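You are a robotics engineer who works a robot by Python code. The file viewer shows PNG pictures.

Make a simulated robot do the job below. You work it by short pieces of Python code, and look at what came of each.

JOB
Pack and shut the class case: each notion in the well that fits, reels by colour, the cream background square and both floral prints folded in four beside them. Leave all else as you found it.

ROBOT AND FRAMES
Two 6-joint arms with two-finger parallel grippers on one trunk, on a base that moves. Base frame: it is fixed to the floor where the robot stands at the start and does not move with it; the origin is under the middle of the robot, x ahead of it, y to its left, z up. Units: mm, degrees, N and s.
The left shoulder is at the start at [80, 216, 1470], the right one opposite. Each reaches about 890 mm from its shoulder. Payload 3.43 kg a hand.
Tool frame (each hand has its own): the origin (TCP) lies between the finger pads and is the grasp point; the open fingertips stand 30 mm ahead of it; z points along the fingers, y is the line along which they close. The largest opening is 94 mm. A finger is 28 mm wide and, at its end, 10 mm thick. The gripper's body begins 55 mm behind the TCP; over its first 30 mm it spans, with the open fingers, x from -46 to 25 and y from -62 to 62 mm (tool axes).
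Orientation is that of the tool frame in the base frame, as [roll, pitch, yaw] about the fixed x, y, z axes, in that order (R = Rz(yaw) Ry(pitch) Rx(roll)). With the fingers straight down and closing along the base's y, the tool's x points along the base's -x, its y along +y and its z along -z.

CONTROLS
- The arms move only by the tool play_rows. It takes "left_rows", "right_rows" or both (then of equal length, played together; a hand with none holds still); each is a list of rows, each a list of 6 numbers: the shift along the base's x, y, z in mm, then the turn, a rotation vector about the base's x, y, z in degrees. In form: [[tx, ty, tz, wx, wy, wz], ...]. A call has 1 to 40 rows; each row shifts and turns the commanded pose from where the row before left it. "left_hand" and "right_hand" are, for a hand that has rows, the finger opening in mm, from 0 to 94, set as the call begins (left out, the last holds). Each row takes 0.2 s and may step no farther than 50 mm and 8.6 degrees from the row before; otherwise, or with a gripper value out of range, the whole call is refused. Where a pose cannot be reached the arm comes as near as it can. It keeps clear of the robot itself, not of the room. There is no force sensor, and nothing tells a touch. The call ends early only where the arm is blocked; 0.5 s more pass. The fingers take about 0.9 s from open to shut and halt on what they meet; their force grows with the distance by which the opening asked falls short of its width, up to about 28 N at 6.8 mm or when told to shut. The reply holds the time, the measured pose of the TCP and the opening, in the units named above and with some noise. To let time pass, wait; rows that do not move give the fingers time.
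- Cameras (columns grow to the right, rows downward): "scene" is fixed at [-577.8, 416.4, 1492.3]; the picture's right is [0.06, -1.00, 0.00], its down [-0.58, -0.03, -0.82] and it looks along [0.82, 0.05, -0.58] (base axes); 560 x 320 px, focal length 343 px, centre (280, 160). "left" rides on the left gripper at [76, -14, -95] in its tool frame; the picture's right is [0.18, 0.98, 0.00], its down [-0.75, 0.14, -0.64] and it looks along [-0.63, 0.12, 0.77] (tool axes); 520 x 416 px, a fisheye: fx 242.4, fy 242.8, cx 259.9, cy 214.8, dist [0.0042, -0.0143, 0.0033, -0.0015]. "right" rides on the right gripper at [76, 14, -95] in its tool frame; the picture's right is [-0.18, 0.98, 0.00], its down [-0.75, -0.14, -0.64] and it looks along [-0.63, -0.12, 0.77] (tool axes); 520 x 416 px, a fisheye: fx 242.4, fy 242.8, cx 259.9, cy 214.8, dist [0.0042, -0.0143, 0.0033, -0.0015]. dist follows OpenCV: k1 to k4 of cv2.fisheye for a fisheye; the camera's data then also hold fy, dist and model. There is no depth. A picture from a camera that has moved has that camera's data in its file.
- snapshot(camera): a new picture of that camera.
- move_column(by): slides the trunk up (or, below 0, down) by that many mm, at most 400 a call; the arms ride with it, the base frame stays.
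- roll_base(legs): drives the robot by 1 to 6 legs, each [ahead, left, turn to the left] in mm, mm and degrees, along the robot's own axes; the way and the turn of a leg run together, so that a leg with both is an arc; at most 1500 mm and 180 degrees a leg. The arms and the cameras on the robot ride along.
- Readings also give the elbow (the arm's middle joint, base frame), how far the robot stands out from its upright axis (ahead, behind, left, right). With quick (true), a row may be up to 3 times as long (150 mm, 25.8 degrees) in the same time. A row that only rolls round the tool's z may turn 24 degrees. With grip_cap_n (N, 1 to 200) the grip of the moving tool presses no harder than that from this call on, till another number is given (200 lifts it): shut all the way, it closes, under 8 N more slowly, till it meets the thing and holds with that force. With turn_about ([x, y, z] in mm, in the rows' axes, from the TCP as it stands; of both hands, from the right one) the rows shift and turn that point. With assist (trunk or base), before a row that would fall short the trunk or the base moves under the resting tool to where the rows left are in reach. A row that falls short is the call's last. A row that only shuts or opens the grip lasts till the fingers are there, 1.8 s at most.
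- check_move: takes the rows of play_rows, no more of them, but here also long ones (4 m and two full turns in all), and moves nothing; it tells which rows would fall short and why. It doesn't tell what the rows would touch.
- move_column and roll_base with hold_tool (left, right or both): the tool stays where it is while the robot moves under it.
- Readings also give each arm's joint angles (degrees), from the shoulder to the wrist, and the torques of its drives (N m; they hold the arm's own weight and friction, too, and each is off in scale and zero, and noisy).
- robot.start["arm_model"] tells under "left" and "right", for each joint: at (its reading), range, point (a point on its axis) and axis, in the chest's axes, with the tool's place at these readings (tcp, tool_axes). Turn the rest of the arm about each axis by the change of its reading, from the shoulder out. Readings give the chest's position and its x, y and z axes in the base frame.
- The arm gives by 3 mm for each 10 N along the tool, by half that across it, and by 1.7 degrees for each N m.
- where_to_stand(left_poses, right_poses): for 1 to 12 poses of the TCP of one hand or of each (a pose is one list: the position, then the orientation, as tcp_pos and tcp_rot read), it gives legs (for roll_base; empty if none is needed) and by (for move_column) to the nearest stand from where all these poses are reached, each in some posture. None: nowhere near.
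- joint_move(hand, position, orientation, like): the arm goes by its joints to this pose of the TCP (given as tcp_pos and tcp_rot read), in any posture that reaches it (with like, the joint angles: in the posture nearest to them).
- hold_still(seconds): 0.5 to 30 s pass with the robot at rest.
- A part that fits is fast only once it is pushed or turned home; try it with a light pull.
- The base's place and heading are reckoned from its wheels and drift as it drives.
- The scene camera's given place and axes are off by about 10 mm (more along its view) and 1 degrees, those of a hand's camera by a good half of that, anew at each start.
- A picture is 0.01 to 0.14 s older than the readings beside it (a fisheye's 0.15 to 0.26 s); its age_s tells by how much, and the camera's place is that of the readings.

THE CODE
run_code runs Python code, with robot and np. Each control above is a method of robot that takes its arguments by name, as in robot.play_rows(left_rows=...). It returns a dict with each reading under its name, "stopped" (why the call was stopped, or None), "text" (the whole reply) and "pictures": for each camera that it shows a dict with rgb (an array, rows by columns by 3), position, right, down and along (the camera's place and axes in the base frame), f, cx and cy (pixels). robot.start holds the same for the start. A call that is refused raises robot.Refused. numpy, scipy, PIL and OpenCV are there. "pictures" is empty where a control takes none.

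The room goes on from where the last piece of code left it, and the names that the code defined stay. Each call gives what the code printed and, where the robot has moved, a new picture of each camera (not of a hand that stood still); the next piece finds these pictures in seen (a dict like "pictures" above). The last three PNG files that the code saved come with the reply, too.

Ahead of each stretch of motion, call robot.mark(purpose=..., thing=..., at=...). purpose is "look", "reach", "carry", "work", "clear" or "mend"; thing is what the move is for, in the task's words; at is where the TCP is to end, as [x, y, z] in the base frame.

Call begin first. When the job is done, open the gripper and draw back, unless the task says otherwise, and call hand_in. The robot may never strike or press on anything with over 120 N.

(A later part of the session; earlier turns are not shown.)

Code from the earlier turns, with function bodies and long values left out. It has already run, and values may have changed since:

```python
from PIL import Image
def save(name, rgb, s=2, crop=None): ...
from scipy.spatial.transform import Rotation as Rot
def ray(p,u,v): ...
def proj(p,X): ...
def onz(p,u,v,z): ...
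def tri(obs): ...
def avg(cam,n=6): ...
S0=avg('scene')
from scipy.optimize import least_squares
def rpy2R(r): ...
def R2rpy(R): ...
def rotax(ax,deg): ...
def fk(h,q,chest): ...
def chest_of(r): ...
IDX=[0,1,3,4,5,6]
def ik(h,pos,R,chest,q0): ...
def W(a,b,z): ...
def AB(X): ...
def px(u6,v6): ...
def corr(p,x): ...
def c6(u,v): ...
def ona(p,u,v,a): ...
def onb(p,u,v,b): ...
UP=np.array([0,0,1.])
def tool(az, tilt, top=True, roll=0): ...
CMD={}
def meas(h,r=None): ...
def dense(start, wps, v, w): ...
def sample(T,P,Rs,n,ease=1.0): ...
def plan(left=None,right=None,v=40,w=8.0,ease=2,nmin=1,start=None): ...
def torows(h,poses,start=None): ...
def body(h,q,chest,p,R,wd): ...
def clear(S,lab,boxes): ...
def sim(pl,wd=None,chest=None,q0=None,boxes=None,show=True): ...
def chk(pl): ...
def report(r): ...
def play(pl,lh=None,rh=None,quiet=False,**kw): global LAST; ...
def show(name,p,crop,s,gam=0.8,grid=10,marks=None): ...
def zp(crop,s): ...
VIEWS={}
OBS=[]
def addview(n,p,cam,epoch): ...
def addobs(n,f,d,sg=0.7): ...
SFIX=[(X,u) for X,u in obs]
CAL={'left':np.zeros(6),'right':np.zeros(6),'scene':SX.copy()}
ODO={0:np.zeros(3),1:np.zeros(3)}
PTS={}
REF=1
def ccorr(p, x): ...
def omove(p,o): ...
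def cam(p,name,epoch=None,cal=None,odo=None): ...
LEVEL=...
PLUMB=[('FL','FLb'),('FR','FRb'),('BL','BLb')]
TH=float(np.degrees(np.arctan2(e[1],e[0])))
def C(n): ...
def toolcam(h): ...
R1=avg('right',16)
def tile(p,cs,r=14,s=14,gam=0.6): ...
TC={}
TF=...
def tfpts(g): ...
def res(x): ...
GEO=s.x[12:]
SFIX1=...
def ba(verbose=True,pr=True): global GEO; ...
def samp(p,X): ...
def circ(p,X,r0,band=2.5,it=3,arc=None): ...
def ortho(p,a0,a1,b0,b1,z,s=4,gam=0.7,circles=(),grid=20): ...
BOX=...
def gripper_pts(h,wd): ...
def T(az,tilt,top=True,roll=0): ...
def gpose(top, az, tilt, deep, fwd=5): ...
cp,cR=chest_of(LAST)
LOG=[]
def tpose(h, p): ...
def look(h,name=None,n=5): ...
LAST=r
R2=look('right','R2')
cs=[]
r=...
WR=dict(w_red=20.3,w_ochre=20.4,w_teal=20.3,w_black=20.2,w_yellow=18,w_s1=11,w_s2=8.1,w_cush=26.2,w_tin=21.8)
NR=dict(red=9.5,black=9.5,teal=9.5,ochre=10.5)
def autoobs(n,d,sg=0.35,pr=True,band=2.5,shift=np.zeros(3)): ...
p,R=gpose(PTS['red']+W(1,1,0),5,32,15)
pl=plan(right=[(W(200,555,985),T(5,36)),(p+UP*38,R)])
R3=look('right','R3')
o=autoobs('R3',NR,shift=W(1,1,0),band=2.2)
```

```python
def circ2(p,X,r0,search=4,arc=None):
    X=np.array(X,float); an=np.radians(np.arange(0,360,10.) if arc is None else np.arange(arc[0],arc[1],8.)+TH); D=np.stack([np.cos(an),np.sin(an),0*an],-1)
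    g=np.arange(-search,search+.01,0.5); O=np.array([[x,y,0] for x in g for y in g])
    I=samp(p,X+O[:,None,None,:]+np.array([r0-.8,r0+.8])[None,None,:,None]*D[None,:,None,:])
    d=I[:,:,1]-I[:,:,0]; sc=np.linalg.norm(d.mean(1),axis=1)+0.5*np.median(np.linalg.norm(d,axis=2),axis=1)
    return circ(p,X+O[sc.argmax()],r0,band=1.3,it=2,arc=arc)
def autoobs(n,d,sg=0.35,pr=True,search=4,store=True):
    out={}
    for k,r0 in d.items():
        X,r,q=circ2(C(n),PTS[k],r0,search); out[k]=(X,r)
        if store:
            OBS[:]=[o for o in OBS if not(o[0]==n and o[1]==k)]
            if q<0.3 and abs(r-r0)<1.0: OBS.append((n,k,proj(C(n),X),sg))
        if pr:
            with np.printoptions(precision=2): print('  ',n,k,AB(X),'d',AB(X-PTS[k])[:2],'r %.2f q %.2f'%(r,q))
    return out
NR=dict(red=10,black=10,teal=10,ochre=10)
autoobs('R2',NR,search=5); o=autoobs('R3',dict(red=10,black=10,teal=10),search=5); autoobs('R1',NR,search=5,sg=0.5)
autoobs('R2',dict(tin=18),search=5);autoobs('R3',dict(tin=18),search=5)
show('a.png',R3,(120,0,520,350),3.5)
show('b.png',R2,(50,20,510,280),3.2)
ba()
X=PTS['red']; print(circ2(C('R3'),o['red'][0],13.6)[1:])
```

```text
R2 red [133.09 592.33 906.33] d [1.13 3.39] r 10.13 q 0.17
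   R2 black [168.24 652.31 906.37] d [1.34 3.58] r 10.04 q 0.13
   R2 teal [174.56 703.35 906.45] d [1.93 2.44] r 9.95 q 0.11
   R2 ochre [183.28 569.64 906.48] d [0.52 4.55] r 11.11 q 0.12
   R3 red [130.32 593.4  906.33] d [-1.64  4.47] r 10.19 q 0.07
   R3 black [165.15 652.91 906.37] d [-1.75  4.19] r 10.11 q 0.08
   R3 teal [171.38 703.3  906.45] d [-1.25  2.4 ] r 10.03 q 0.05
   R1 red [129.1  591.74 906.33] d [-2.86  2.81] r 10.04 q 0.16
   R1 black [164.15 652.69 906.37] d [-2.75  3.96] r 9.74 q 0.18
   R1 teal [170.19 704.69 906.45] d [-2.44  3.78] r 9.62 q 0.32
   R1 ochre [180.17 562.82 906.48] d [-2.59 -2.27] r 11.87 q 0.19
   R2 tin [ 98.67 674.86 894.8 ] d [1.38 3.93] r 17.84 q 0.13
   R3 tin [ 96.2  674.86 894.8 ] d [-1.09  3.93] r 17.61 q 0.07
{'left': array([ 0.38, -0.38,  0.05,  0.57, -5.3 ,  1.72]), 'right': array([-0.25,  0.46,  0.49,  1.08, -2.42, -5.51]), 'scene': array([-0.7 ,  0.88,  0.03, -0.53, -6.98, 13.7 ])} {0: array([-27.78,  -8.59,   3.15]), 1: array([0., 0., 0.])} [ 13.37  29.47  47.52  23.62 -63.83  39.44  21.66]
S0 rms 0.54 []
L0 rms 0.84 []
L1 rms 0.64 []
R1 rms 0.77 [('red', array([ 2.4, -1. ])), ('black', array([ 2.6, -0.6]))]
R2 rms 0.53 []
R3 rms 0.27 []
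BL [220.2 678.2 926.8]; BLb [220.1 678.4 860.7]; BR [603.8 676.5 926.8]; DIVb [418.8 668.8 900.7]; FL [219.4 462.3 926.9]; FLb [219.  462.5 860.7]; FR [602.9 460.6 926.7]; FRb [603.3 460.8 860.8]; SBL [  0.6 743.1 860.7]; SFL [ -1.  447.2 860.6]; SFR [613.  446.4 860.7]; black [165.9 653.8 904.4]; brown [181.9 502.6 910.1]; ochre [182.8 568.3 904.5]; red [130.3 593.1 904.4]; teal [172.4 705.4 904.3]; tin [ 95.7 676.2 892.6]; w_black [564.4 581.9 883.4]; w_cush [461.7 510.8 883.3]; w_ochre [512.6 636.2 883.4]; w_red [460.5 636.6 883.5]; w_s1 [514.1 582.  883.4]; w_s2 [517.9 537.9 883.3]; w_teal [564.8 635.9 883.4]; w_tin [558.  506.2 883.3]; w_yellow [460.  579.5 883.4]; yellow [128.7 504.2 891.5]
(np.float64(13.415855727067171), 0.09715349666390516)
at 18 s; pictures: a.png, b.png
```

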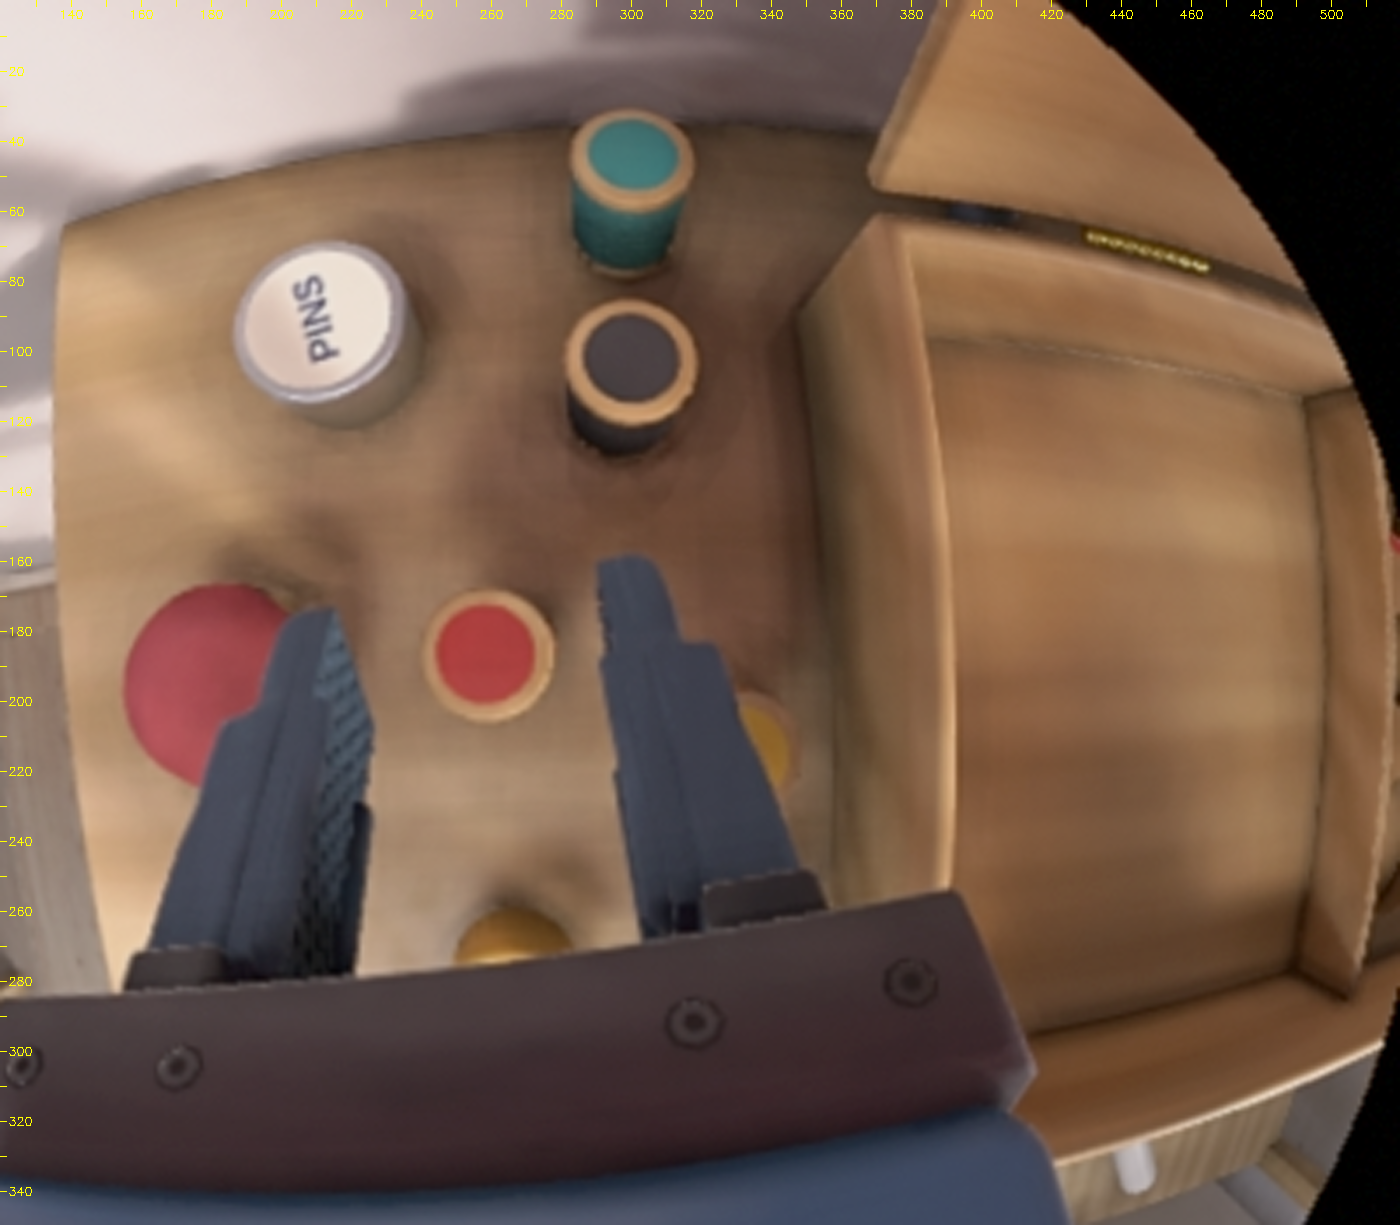

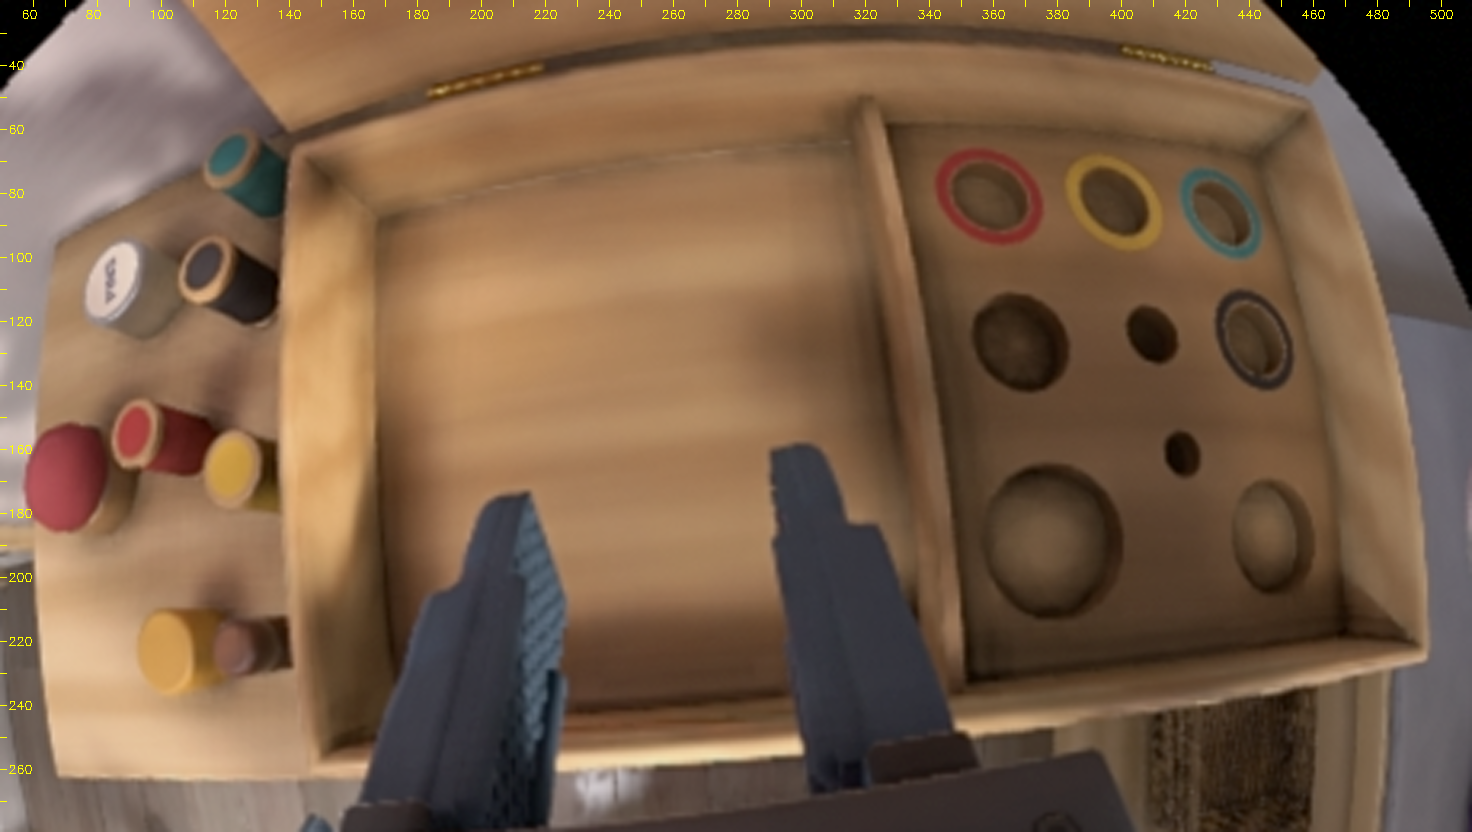

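```python
addobs('R3',zp((120,0),3.5),dict(BL=(875,215,0.8),BLb=(800,315,1.2),SBL=(63,228,0.8)))
addobs('R2',zp((50,20),3.2),dict(BL=(293,146,1),BR=(1312,100,1),FR=(1428,658),SBL=(57,243),SFL=(57,775),yellow=(168,652),DIVb=(868,97,1.2)))
VE={}
def Cv(n):
    c=C(n); return ccorr(c,VE[n]) if n in VE else c
def ba(verbose=True,pr=True):
    global GEO
    from scipy.sparse import lil_matrix
    names=sorted({o[1] for o in OBS}); eps=[e for e in ODO if e!=REF]
    for k in names:
        if k not in PTS:
            ob=[(C(n),*u) for n,kk,u,_ in OBS if kk==k]
            PTS[k]=tri(ob)[0] if len(ob)>1 else onz(*ob[0],875)
    byv={n:[o for o in OBS if o[0]==n] for n in VIEWS}; byv={n:v for n,v in byv.items() if v}
    vn=[n for n in byv if VIEWS[n][1]!='scene']; i0=25+3*len(eps); i1=i0+6*len(vn)
    def un(x):
        cal={'left':x[:6],'right':x[6:12],'scene':x[12:18]}; odo={REF:np.zeros(3)}
        for i,e in enumerate(eps): odo[e]=x[25+3*i:28+3*i]
        return cal,odo,dict(zip(names,x[i1:].reshape(-1,3))),x[18:25],dict(zip(vn,x[i0:i1].reshape(-1,6)))
    def res(x):
        cal,odo,P,g,ve=un(x); r=[]
        for n,os_ in byv.items():
            c=cam(VIEWS[n][0],*VIEWS[n][1:],cal=cal,odo=odo)
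            if n in ve: c=ccorr(c,ve[n])
            r.append(((proj(c,np.array([P[o[1]] for o in os_]))-np.array([o[2] for o in os_]))/np.array([o[3] for o in os_])[:,None]).ravel())
        r+=[v/np.array([.2,.2,.2,.8,.8,.8]) for v in ve.values()]
        c=corr(S0,cal['scene']); r+=[(proj(c,X)-u)/0.8 for X,u in SFIX]
        c=omove(c,odo[0]); r+=[(proj(c,X)-u)/0.8 for X,u in SFIX1]
        for h in ('left','right'):
            e=proj(ccorr(TC[h],cal[h]),tfpts(g))-np.array(TF[h]['t']+TF[h]['s']); r+=[e[:4].ravel()/0.5,e[4:].ravel()/0.3,cal[h][:3]/0.45,cal[h][3:]/3.5]
        r.append([(g[0]-13.5)/1,(g[1]-30)/0.7,(g[2]-47)/0.3])
        r+=[cal['scene'][:3]/0.7,cal['scene'][3:]/8]+[odo[e]/np.array([25,25,3]) for e in eps]
        for gg in LEVEL:
            z=np.array([P[k][2] for k in gg if k in P]); r.append((z-z.mean())/0.3)
        for a,b in PLUMB: r.append((P[a]-P[b])[:2]/0.7)
        r.append((P['FL']+P['BR']-P['FR']-P['BL'])[:2]/0.7); e1=P['FR']-P['FL']; r.append([(P['BL']-P['FL'])@e1/np.linalg.norm(e1)/0.7])
        return np.concatenate(r)
    x0=np.r_[CAL['left'],CAL['right'],CAL['scene'],GEO,np.concatenate([ODO[e] for e in eps]),np.concatenate([VE.get(n,np.zeros(6)) for n in vn]),np.concatenate([PTS[k] for k in names])]
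    s=least_squares(res,x0,loss='soft_l1',f_scale=2,max_nfev=8); cal,odo,P,GEO,ve=un(s.x); CAL.update(cal);ODO.update(odo);PTS.update(P);VE.update(ve)
    if verbose:
      with np.printoptions(precision=2):
        print(CAL,ODO,GEO)
        i=0
        for n,os_ in byv.items():
            e=s.fun[i:i+2*len(os_)].reshape(-1,2); i+=2*len(os_); print(n,'rms %.2f'%np.sqrt((e**2).mean()),VE.get(n),[(o[1],x.round(1)) for o,x in zip(os_,e) if np.abs(x).max()>2])
      if pr: print('; '.join('%s %s'%(k,AB(PTS[k])) for k in names))
ba()
_sim=sim
def safe(pl,m=3,wd=None,skip=(),**kw):
    boxes={k:v for k,v in BOX.items() if k not in skip}; chest=chest_of(LAST); lo=1e9
    for h in pl:
        q=np.array(LAST[h+'_joint angles'],float); worst={}; emax=0; qs=[]
        for i,(p,R) in enumerate(pl[h]):
            q,e=ik(h,p,R,chest,q); emax=max(emax,e); qs.append(q); S,lab=body(h,q,chest,p,R,(wd or {}).get(h,LAST[h+'_width']))
            for n,c in clear(S,lab,boxes).items():
                if n not in worst or c[0]<worst[n][0]: worst[n]=c+(i,)
        qs=np.array(qs)
        print(h,len(qs),'rows ik %.1f'%emax,'min',qs.min(0)[IDX].round(),'max',qs.max(0)[IDX].round(),{k:v for k,v in worst.items() if v[0]<15})
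        assert emax<1.5,'out of reach'
        assert all(v[0]>=(max(m,8) if k=='upper' and m>0 else m) for k,v in worst.items()),'too near'
    return pl
```

```text
{'left': array([ 0.32, -0.46,  0.1 ,  0.71, -5.46,  2.04]), 'right': array([-0.33,  0.47,  0.44,  1.02, -2.61, -5.18]), 'scene': array([-0.72,  0.78, -0.09,  2.05, -5.25, 10.02])} {0: array([-28.35,  -8.66,   3.13]), 1: array([0., 0., 0.])} [ 13.34  29.4   47.4   23.65 -63.61  39.33  21.6 ]
S0 rms 0.51 None []
L0 rms 0.70 [ 0.1  -0.04  0.05 -0.16 -0.04  0.07] []
L1 rms 0.72 [ 0.05  0.01 -0.03  0.13 -0.43  0.03] [('FL', array([ 1.3, -2.5]))]
R1 rms 0.36 [-0.    0.03  0.14  0.12 -0.51  0.24] []
R2 rms 0.31 [-0.08  0.01 -0.19 -0.24 -0.08 -0.62] []
R3 rms 0.55 [-0.08  0.11  0.12  0.62  1.21 -0.59] []
BL [219.6 677.4 925.7]; BLb [219.5 677.6 860.5]; BR [603.8 675.4 925.8]; DIVb [419.2 669.6 899.7]; FL [219.2 462.3 926. ]; FLb [219.  462.5 860.5]; FR [603.3 460.5 925.8]; FRb [603.7 460.7 860.5]; SBL [  3.5 741.7 860.5]; SFL [ -0.2 447.6 860.4]; SFR [612.8 445.9 860.4]; black [166.6 651.9 905.6]; brown [182.3 502.9 909.7]; ochre [182.8 566.6 905.7]; red [131.2 591.6 905.6]; teal [173.  703.  905.7]; tin [ 96.8 674.1 893.7]; w_black [565.5 583.  881.6]; w_cush [462.2 511.2 881.5]; w_ochre [513.1 637.6 881.6]; w_red [460.7 637.8 881.6]; w_s1 [514.9 583.  881.6]; w_s2 [518.7 538.7 881.6]; w_teal [565.8 637.4 881.6]; w_tin [559.1 506.9 881.5]; w_yellow [460.4 580.4 881.6]; yellow [129.6 504.5 890.7]
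at 18 s; pictures: none, as the robot has not moved
```

```python
def local(p,h,X,r0,search=4,arc=None):
    c=cam(p,h); Y,r,q=circ2(c,X,r0,search,arc); off=tpose(h,p)[0]-CMD[h][0]
    return Y,r,q,off
def shut(h,wd=0,cap=None,n=1):
    kw={} if cap is None else dict(grip_cap_n=cap)
    return play({h:[CMD[h]]*n},**{h[0]+'h':wd},**kw,quiet=True)
Y,r,q,off=local(R3,'right',PTS['red'],10); print(AB(Y),r,q,AB(off))
p,R=gpose(Y,5,32,15)
pl=safe(plan(right=[(p-off,R)],v=16)); play(pl,quiet=True)
r=shut('right',0,15); report(r)
G1=look('right')
def inhand(p,h,z,r0,X0,search=3,arc=None):
    X=np.array(X0,float); X[2]=z; Y,r,q=circ2(cam(p,h),X,r0,search,arc); t,R=tpose(h,p)
    with np.printoptions(precision=2): print(' top',AB(Y),'r %.2f q %.2f'%(r,q),'in tool',R.T@(Y-t))
    return Y,R.T@(Y-t),R.T@UP
Y2,tin_,ax=inhand(G1,'right',Y[2],10,Y); inhand(G1,'right',Y[2]-.5,13.4,Y2,1,arc=(20,160))
show('a.png',G1,(160,80,360,280),5)
```

```text
[130.4 593.1 905.6] 10.30307262678603 0.07260058258352142 [-1.1  0.3 -0.5]
right 5 rows ik 0.0 min [ -43.   42.   70.  -19.  -91. -147.] max [ -43.   43.   74.  -19.  -86. -145.] {}
left ab [180.5 366.8 822.6] err [-0.1  0.  -0.4] 0.1 deg w 93.9 q [ -3.7 -29.1 133.3  18.9 -57.9 -24.4]
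right ab [132.3 580.7 915.8] err [-0.1 -1.3 -0.7] 0.4 deg w 26.9 q [ -43.2   41.7   70.6  -18.9  -86.5 -145.2]
t 20.6 stopped None chest z 1249.9
 cam-tool err [-0.92 -1.78 -1.57] [-0.26 -0.05 -0.02] reading-cam [0.8  0.53 0.82]
 top [130.6  590.49 905.56] r 10.33 q 0.09 in tool [ 3.89  0.03 13.48]
 top [130.59 590.71 905.06] r 13.69 q 0.18 in tool [ 3.81  0.04 14.02]
at 21 s; pictures: scene, right, a.png
```

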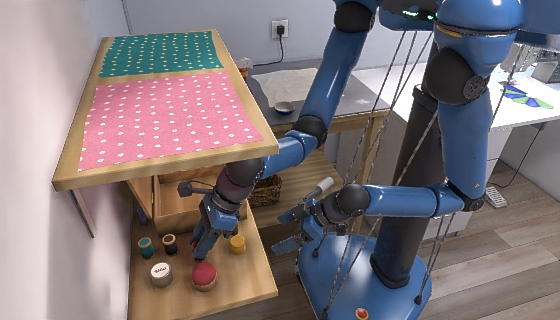

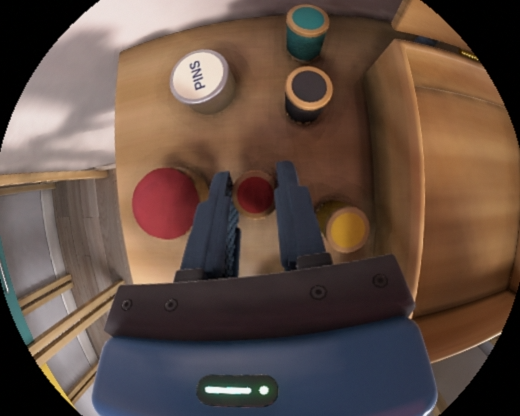

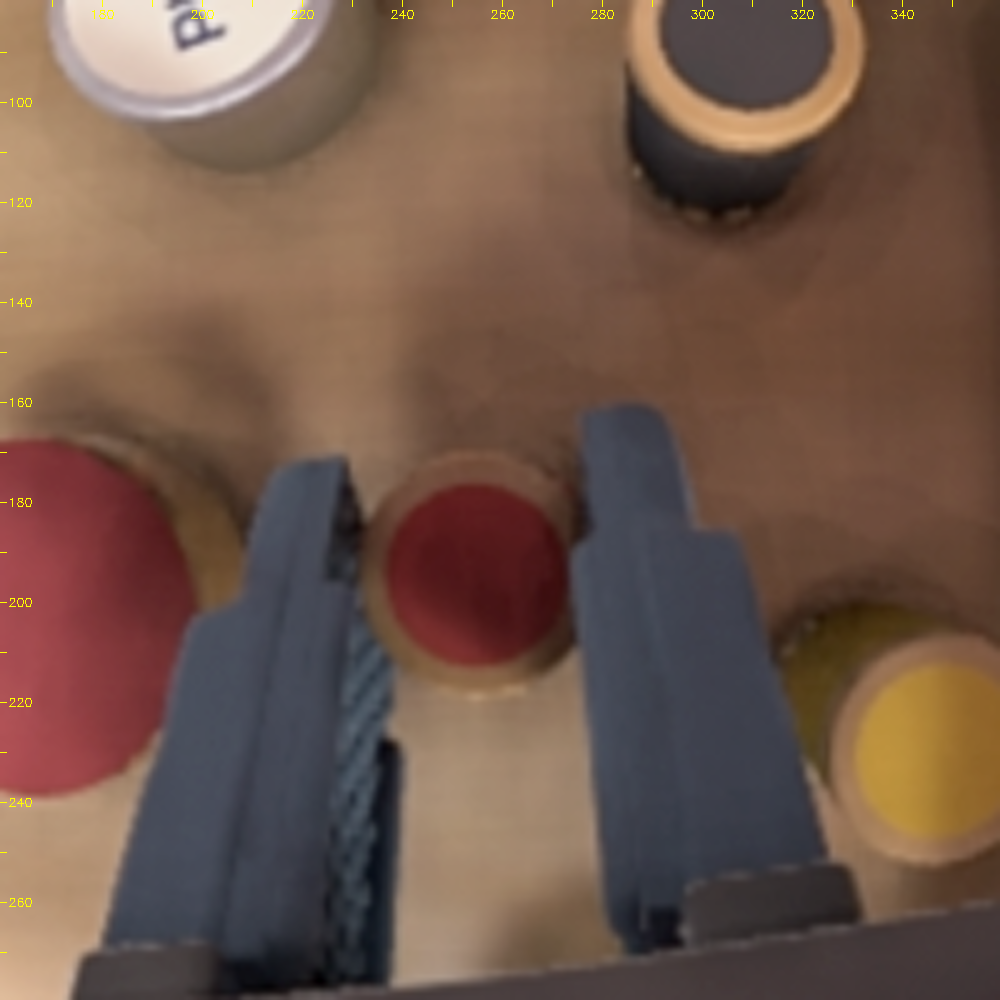

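```python
def posecam(h,p,pose):
    t,R=pose; q=dict(p); q['position']=t+R@TC[h]['position']
    for k in ('right','down','along'): q[k]=R@TC[h][k]
    return q
with np.printoptions(precision=2):
  for nm,p,lg in (('R2',R2,LOG[0]),('R3',R3,LOG[1]),('G1',G1,LOG[2])):
    for lab,c in (('cam',p),('cmd',posecam('right',p,lg[4])),('read',posecam('right',p,lg[3]))):
        print(nm,lab,[AB(circ2(cam(c,'right'),PTS[k],10.2,5)[0])[:2] for k in ('red','black','teal')])
  for i in range(4):
    r=robot.snapshot(camera='right'); print(r['pictures']['right']['position'],r['pictures']['right']['age_s'])
```

```text
R2 cam [array([132.27, 592.16]), array([167.66, 652.4 ]), array([174.06, 703.61])]
R2 cmd [array([132.04, 591.87]), array([167.82, 652.36]), array([174.35, 703.63])]
R2 read [array([132.6 , 590.37]), array([168.03, 650.6 ]), array([174.4 , 701.75])]
R3 cam [array([130.35, 593.09]), array([165.52, 653.25]), array([171.77, 704.14])]
R3 cmd [array([131.36, 592.79]), array([166.63, 653.16]), array([172.91, 704.24])]
R3 read [array([131.1, 590.2]), array([166.27, 650.2 ]), array([172.57, 700.93])]
G1 cam [array([130.6 , 590.49]), array([166.24, 651.23]), array([172.45, 702.07])]
G1 cmd [array([131.32, 592.21]), array([167.41, 653.79]), array([173.73, 705.52])]
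G1 read [array([131.34, 590.96]), array([167.42, 651.91]), array([173.84, 702.99])]
[-109.9  603.4 1035.5] 0.215
[-109.9  603.4 1035.5] 0.215
[-109.9  603.4 1035.5] 0.215
[-109.9  603.4 1035.5] 0.215
at 21 s; pictures: none, as the robot has not moved
```

```python
VIEWS['R1']=(posecam('right',R1,(np.array([241.3,514.4,1036.1]),rpy2R([-179.8,-44.9,113.4]))),'right',1)
VIEWS['R2']=(posecam('right',R2,LOG[0][4]),'right',1);VIEWS['R3']=(posecam('right',R3,LOG[1][4]),'right',1)
addview('G1',posecam('right',G1,LOG[2][4]),'right',1); autoobs('G1',dict(black=10.3,teal=10.3,tin=17.7,ochre=11.2),pr=False)
def look(h,name=None,n=5):
    p=avg(h,n); t,R=tpose(h,p); LOG.append((h,t,R,meas(h),CMD[h]))
    with np.printoptions(precision=2): print(' cam-tool err',AB(t-CMD[h][0]),np.degrees(AB(Rot.from_matrix(R@CMD[h][1].T).as_rotvec())))
    p=posecam(h,p,CMD[h])
    if name: addview(name,p,h,REF)
    return p
G1=VIEWS['G1'][0]
ba()
HELD={}
def grabinfo(p,h,k,z,r0,H,X0,arc=None,search=3):
    Y,t,ax=inhand(p,h,z,r0,X0,search,arc); HELD.update(k=k,top=t,ax=ax,H=H,r=r0)
grabinfo(G1,'right','red',PTS['red'][2],10.3,PTS['red'][2]-PTS['FLb'][2],PTS['red'])
def hp(bottom,az,tilt):
    # TCP pose that puts the held thing's bottom centre at 'bottom'
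    R=T(az,tilt); return bottom-R@(HELD['top']-HELD['ax']*HELD['H']),R
def bot():
    p,R=CMD['right']; return p+R@(HELD['top']-HELD['ax']*HELD['H'])
ZS=PTS['FLb'][2]; ZW=PTS['w_red'][2]; b0=bot(); print(AB(b0))
w=AB(PTS['w_red'])
wps=[hp(b0+UP*22,5,33)+(18,),hp(b0+UP*62+W(0,4,0),4,43),hp(b0+UP*78+W(30,4,0),3,46),hp(W(300,600,938),-3,46),hp(W(420,597,918),-10,37),hp(W(w[0],w[1]-42,ZW+20),-12,32)]
pl=safe(plan(right=wps,v=42,w=6))
robot.mark(purpose='carry',thing='red reel',at=list(hp(PTS['w_red']-UP*12,-12,32)[0]))
play(pl)
H1=look('right','H1')
t,R=CMD['right']; X=t+R@HELD['top']; inhand(H1,'right',X[2],10.3,X)
o=autoobs('H1',{k:WR[k] for k in ('w_red','w_ochre','w_teal','w_black')})
Image.fromarray(ortho(C('H1'),400,620,520,700,ZW,circles=o.values(),s=5)).save('b.png')
```

```text
{'left': array([ 0.36, -0.47,  0.11,  0.75, -5.37,  2.63]), 'right': array([-0.29,  0.45,  0.44,  1.02, -2.54, -4.51]), 'scene': array([-0.68,  0.77, -0.11,  2.06, -5.26, 10.04])} {0: array([-28.36,  -8.58,   3.17]), 1: array([0., 0., 0.])} [ 13.28  29.35  47.2   23.61 -63.34  39.06  21.45]
S0 rms 0.53 None []
L0 rms 0.70 [ 0.09 -0.02  0.06 -0.12 -0.    0.03] []
L1 rms 0.72 [ 0.04 -0.01 -0.04  0.12 -0.37 -0.17] [('FL', array([ 1.2, -2.7]))]
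R1 rms 0.39 [-0.02 -0.05  0.06  0.08 -0.66  0.19] []
R2 rms 0.31 [ 0.01 -0.02 -0.11 -0.8  -0.12  0.02] []
R3 rms 0.51 [-0.04  0.04  0.08  0.18  0.89 -0.65] []
G1 rms 0.11 [-0.16 -0.02  0.01 -0.06  0.77  0.38] []
BL [219.8 677.6 925.7]; BLb [219.6 677.8 860.6]; BR [603.9 675.4 925.8]; DIVb [419.4 669.6 899.7]; FL [219.4 462.5 926. ]; FLb [219.1 462.7 860.6]; FR [603.4 460.6 925.8]; FRb [603.8 460.8 860.7]; SBL [  3.4 741.9 860.6]; SFL [ -0.1 447.6 860.6]; SFR [612.8 445.9 860.5]; black [166.9 652.1 905.7]; brown [182.4 502.9 909.8]; ochre [182.9 566.7 905.8]; red [131.5 591.7 905.7]; teal [173.2 703.3 905.7]; tin [ 97.1 674.3 893.9]; w_black [565.6 583.  881.7]; w_cush [462.6 511.3 881.6]; w_ochre [513.3 637.5 881.7]; w_red [461.  637.7 881.7]; w_s1 [515.1 583.  881.7]; w_s2 [519.  538.7 881.6]; w_teal [565.8 637.3 881.7]; w_tin [559.3 507.  881.6]; w_yellow [460.7 580.4 881.7]; yellow [129.7 504.6 890.8]
 top [131.29 592.19 905.68] r 10.40 q 0.08 in tool [ 3.01 -0.2  14.69]
[131.3 592.2 860.6]
right 13 rows ik 0.0 min [ -46.   25.   71.  -28. -104. -162.] max [ -13.   42.  111.  -13.  -87. -145.] {}
left ab [180.6 366.9 822.6] err [ 0.   0.1 -0.4] 0.0 deg w 93.9 q [ -3.7 -29.1 133.3  18.9 -57.9 -24.4]
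right ab [458.4 584.6 957.1] err [-0.6 -1.  -0.5] 0.3 deg w 26.9 q [ -13.1   24.6  109.7  -13.2 -104.1 -161.8]
t 24.0 stopped None chest z 1250.0
 cam-tool err [-1.15 -1.33  0.04] [ 0.14  0.13 -0.01]
 top [461.01 595.72 946.72] r 10.44 q 0.10 in tool [ 2.99 -0.18 14.68]
   H1 w_red [463.98 638.71 881.69] d [2.98 0.96] r 20.47 q 0.09
   H1 w_ochre [516.24 638.44 881.68] d [2.91 0.97] r 20.67 q 0.07
   H1 w_teal [568.65 638.1  881.66] d [2.81 0.81] r 20.48 q 0.11
   H1 w_black [568.36 583.78 881.68] d [2.74 0.79] r 20.53 q 0.08
at 24 s; pictures: scene, right, b.png
```

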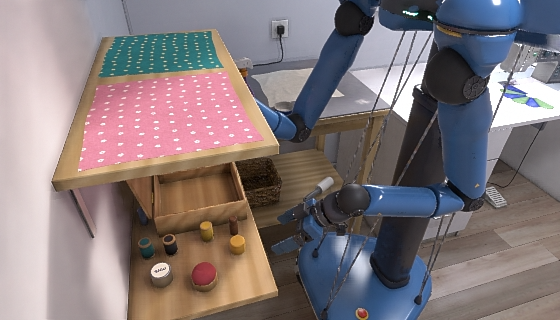

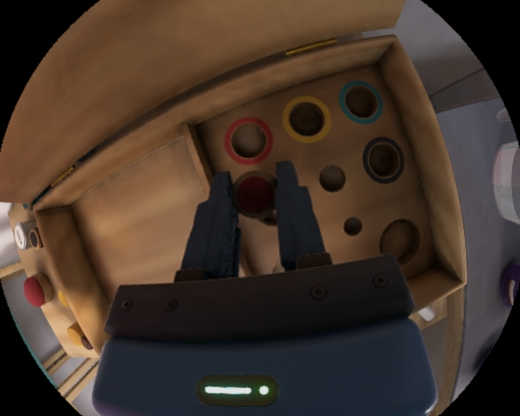

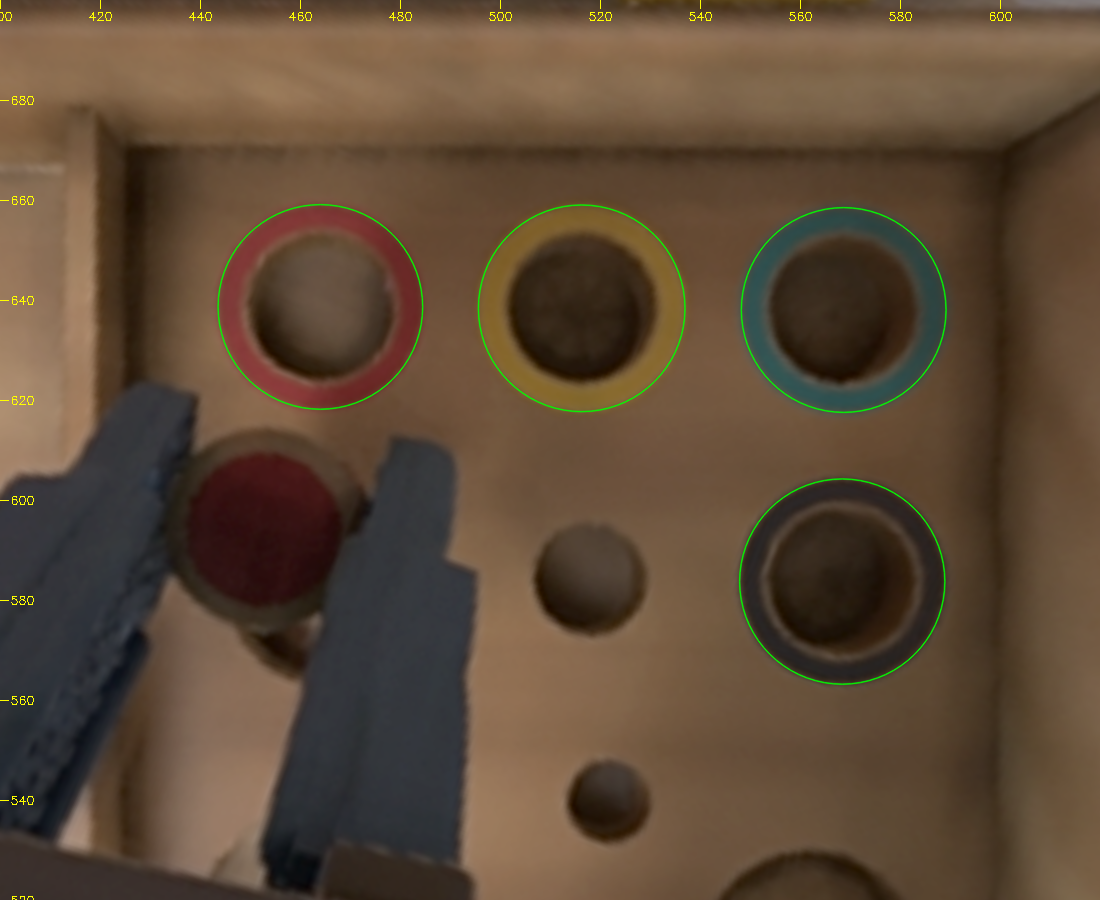

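```python
o2=autoobs('H1',{k:WR[k] for k in ('w_s1','w_s2')})
WL={k:v[0].copy() for k,v in {**o,**o2}.items()}
tg=WL['w_red']
pl=safe(plan(right=[hp(tg+UP*7,-12,32),hp(tg+UP*2,-12,32)+(8,)],v=22,ease=1.5)); play(pl,quiet=True)
H2=look('right','H2'); o=autoobs('H2',{k:WR[k] for k in ('w_ochre','w_teal','w_black','w_s1')},pr=False)
for k in o: print(k,(AB(o[k][0]-WL[k])).round(2).tolist())
```

```text
H1 w_s1 [518.02 584.18 881.65] d [2.94 1.16] r 11.26 q 0.09
   H1 w_s2 [521.64 539.71 881.63] d [2.65 1.  ] r 8.34 q 0.08
right 5 rows ik 0.0 min [ -13.   25.   99.  -13. -103. -162.] max [ -12.   29.  108.  -12.  -97. -161.] {'cb': (8, 'grip', 3)}
 cam-tool err [-1.3   0.66  0.43] [ 0.15  0.1  -0.02]
w_ochre [-0.09, 1.04, 0.0]
w_teal [-1.23, 1.08, 0.0]
w_black [-1.2, 2.1, 0.0]
w_s1 [-0.29, 2.23, 0.0]
at 25 s; pictures: scene, right
```

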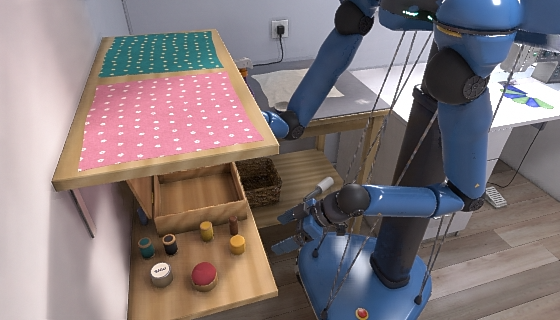

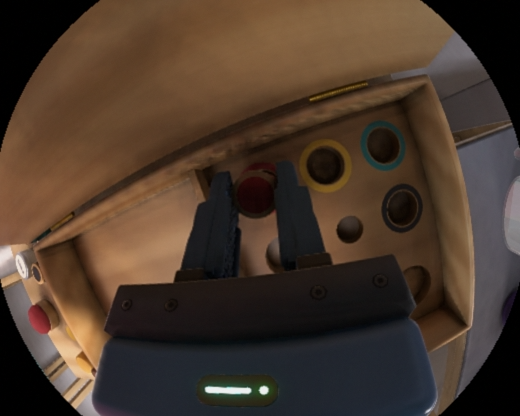

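```python
import time
def test():
    p=posecam('right',avg('right',3),CMD['right'])
    print(p['age_s'],[(k,AB(circ2(cam(p,'right'),WL[k],WR[k])[0]-WL[k]).round(2).tolist()[:2]) for k in ('w_ochre','w_teal','w_black','w_s1')]); return p
test(); time.sleep(0.6); p=test()
print([ (k,AB(circ2(cam(posecam('right',seen['right'],CMD['right']),'right'),WL[k],WR[k])[0]-WL[k]).round(2).tolist()[:2]) for k in ('w_ochre','w_teal','w_black','w_s1')])
show('a.png',p,(180,100,380,280),6)
```

```text
0.234 [('w_ochre', [-0.1, 1.06]), ('w_teal', [-1.22, 1.06]), ('w_black', [-1.2, 2.1]), ('w_s1', [-0.28, 2.23])]
0.234 [('w_ochre', [-0.07, 1.05]), ('w_teal', [-1.21, 1.1]), ('w_black', [-1.19, 2.1]), ('w_s1', [-0.3, 2.24])]
[('w_ochre', [-0.13, 1.08]), ('w_teal', [-1.21, 1.1]), ('w_black', [-1.21, 2.09]), ('w_s1', [-0.28, 2.25])]
at 25 s; pictures: a.png
```

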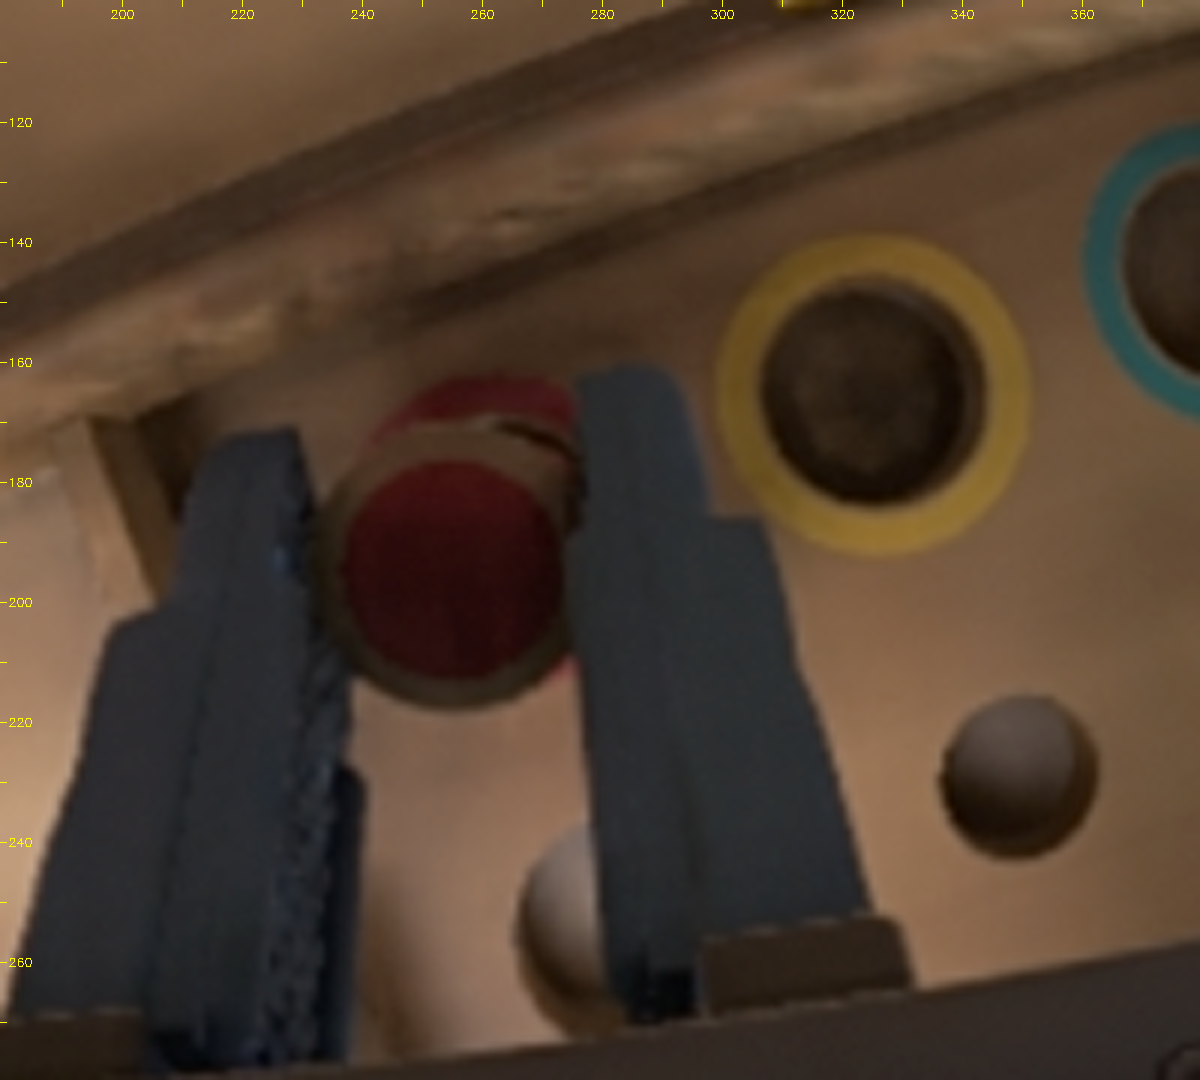

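```python
LAST=robot.hold_still(seconds=0.5); report(LAST); p=test()
show('a.png',p,(180,100,380,280),6)
```

```text
left ab [180.6 366.9 822.6] err [ 0.   0.1 -0.4] 0.0 deg w 93.9 q [ -3.7 -29.1 133.3  18.9 -57.9 -24.4]
right ab [461.4 628.7 939. ] err [-0.6  0.1 -0.6] 0.3 deg w 26.9 q [ -11.6   28.6   99.   -12.2  -97.3 -161.4]
t 25.7 stopped None chest z 1250.0
0.209 [('w_ochre', [0.4, -0.56]), ('w_teal', [0.1, -0.61]), ('w_black', [0.04, -0.38]), ('w_s1', [0.19, -0.25])]
at 26 s; pictures: scene, a.png
```

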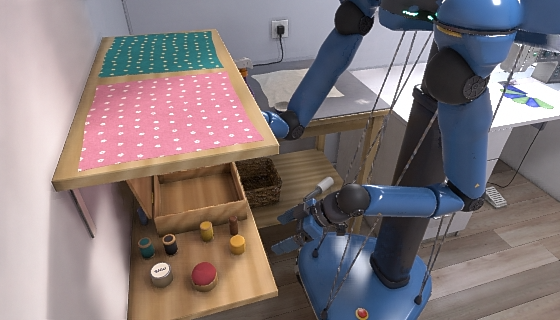

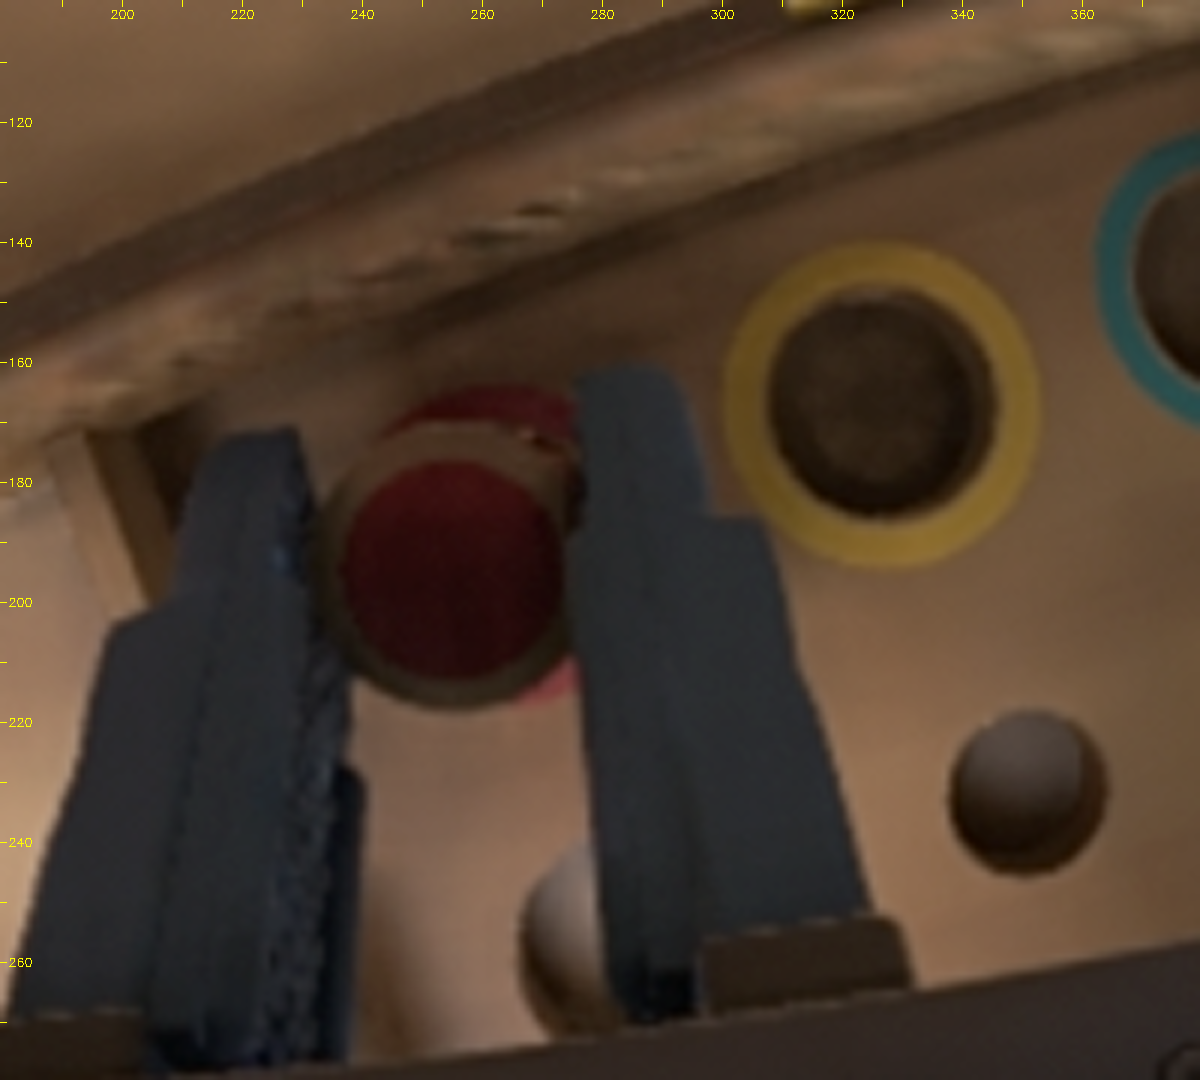

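```python
H2=p; VIEWS['H2']=(p,'right',1); autoobs('H2',{k:WR[k] for k in ('w_ochre','w_teal','w_black','w_s1')},pr=False)
def settle(pl,n=2): return {h:list(v)+[v[-1]]*n for h,v in pl.items()}
tg=WL['w_red']+W(0.55,-0.55,0)
pl=safe(plan(right=[hp(tg+UP*0.8,-12,32),hp(tg-UP*11,-12,32)],v=4.5,ease=1),m=2); play(settle(pl))
H3=look('right')
def resid(p,ks,ref=None):
    ref=ref or WL; c=cam(p,'right'); A=[];B=[]
    for k in ks:
        X,r,q=circ2(c,ref[k],WR[k]);
        if q<0.3 and abs(r-WR[k])<1: A.append(AB(ref[k])[:2]);B.append(AB(X)[:2])
    A=np.array(A);B=np.array(B); o=AB(c['position'])
    # shift and scale about the camera's foot
    M=np.zeros((2*len(A),3)); M[0::2,0]=1;M[1::2,1]=1; M[:,2]=(A-o[:2]).ravel()
    x=np.linalg.lstsq(M,(B-A).ravel(),rcond=None)[0]
    print(' n',len(A),'shift',x[:2].round(2).tolist(),'camera higher by %.1f'%(-x[2]*(o[2]-ZW))); return x
resid(H2,('w_ochre','w_teal','w_black','w_s1'));resid(H3,('w_ochre','w_teal','w_black','w_s1'))
t,R=CMD['right']; X=t+R@HELD['top']; inhand(H3,'right',X[2],10.3,X)
```

```text
right 4 rows ik 0.0 min [ -12.   28.   98.  -12.  -97. -161.] max [ -12.   28.   99.  -12.  -96. -161.] {'cb': (9, 'grip', 0), 'block': (11, 'grip', 3)}
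left ab [180.6 366.8 822.6] err [ 0.   0.  -0.4] 0.0 deg w 93.9 q [ -3.7 -29.1 133.3  18.9 -57.9 -24.4]
right ab [461.5 627.7 925.4] err [-1.  -0.4 -1.2] 0.3 deg w 26.9 q [ -11.6   27.3   98.3  -12.1  -95.5 -161. ]
t 27.2 stopped None chest z 1250.0
 cam-tool err [-1.93 -0.69 -1.25] [ 0.19  0.18 -0.06]
 n 4 shift [0.47, -0.59] camera higher by 0.9
 n 4 shift [0.87, 0.36] camera higher by 0.6
 top [464.5  638.14 915.72] r 10.45 q 0.12 in tool [ 2.99 -0.22 14.68]
at 27 s; pictures: scene, right
```

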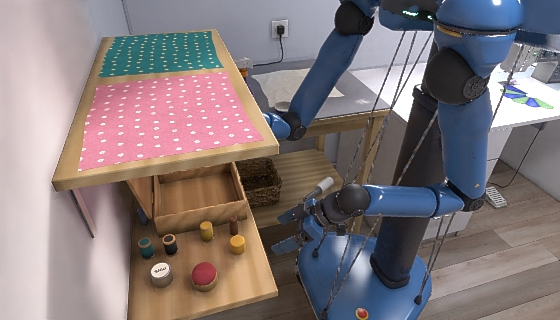

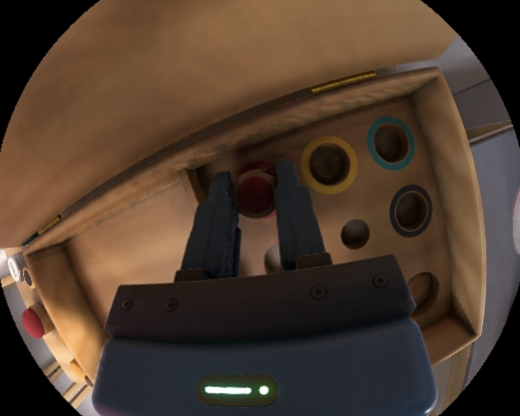

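```python
c=ccorr(TC['right'],CAL['right']); f5=zp((160,80),5)
def onx(c,u,v,x):
    o,d=ray(c,u,v); return o+d*(x-o[0])/d[0]
print([onx(c,*f5(*uv),13.3) for uv in [(580,412),(660,412),(680,450),(695,530),(740,537),(780,690),(828,862)]])
def gripper_pts(h,wd):
    pts=[]
    for sy in (-1,1):
        for z,th in ((30,8),(24,10),(14,10.5),(3,10.5),(2,15.5),(-10,15.5),(-22,15.5),(-35,15.5),(-55,15.5)):
            for x in (-13.5,13.5):
                for y in (wd/2,wd/2+th): pts.append([x,sy*y,z,0])
    for x in (-46,-30,-10,25):
        for y in (-52,-26,0,26,52):
            for z in (-55,-70,-85): pts.append([x,y,z,0])
    for x in (-35,30):
        for y in (-52,0,52): pts+= [[x,y,-120,0],[x,y,-100,0]]
    s=-1 if h=='left' else 1
    pts+=[[82,14*s,-102,20],[60,14*s,-125,16],[0,0,-135,36],[0,0,-170,38]]
    return np.array(pts,float)
print('rail',[onx(c,*uv,23.6) for uv in [(393,254),(120,284),(416,306),(104,330)]])
BOX.update({'cf':((219,606),(461,468),(860,926)),'cl':((219.5,226),(461,677),(860,926)),'cr':((599.5,606),(461,677),(860,926)),'cb':((220,606),(670,677),(860,926)),'div':((416,425),(461,674),(860,900)),'block':((425,600),(467,670),(860,882)),'lower':((0,613),(446,742),(840,860.6)),'upper':((-3,635),(440,742),(1202,1222))})
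def tip(h='right'): p,R=CMD[h]; return p+30*R[:,2]
def tp(X,az,tilt,top=True): R=T(az,tilt,top); return np.asarray(X,float)-30*R[:,2],R
def lead(pl,n): return {h:[CMD[h]]*n+list(v) for h,v in pl.items()}
t0=tip(); p,R=gpose(PTS['ochre'],-14,32,15)
wps=[tp(t0+UP*26+W(0,-4,0),-12,34)+(20,),tp(W(400,610,950),-12,40),tp(W(260,580,952),-13,40),(p+UP*42,R)]
pl=safe(plan(right=wps,v=42,w=6),wd={'right':38})
robot.mark(purpose='clear',thing='red reel',at=list(wps[0][0])); shut('right',38)
robot.mark(purpose='reach',thing='yellow reel',at=list(p))
play(settle(pl))
P1=look('right','P1'); o=autoobs('P1',dict(ochre=11.2,black=10.3,tin=17.7))
show('a.png',P1,(120,40,520,300),3.5)
```

```text
[array([13.3, 14.2, 29.7]), array([13.3, 23.3, 26.7]), array([13.3, 24.4, 17.5]), array([13.3, 23.8,  1.8]), array([13.3, 27.9, -0.5]), array([ 13.3,  27.5, -22.9]), array([ 13.3,  27.7, -41.6])]
rail [array([ 23.6,  46.2, -55.4]), array([ 23.6, -45.5, -54.9]), array([ 23.6,  46.5, -73.7]), array([ 23.6, -45.5, -73.7])]
right 11 rows ik 0.0 min [ -44.   26.   81.  -31. -102. -162.] max [ -12.   40.  107.  -12.  -96. -133.] {'cl': (3, 'grip', 9), 'cb': (10, 'grip', 0), 'div': (10, 'grip', 0)}
left ab [180.5 366.8 822.6] err [-0.1  0.  -0.4] 0.1 deg w 93.9 q [ -3.7 -29.1 133.3  18.9 -57.9 -24.4]
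right ab [179.8 555.4 958.3] err [-0.4 -0.7  0.1] 0.1 deg w 37.6 q [ -43.9   40.3   81.2  -27.2 -101.8 -132.8]
t 30.6 stopped None chest z 1250.0
 cam-tool err [-2.55  0.74 -0.51] [-0.02 -0.11 -0.07]
   P1 ochre [183.69 565.01 905.75] d [ 0.79 -1.68] r 11.99 q 0.36
   P1 black [167.81 651.95 905.72] d [ 0.91 -0.17] r 10.24 q 0.07
   P1 tin [ 97.66 674.39 893.87] d [0.58 0.06] r 17.95 q 0.09
at 31 s; pictures: scene, right, a.png
```

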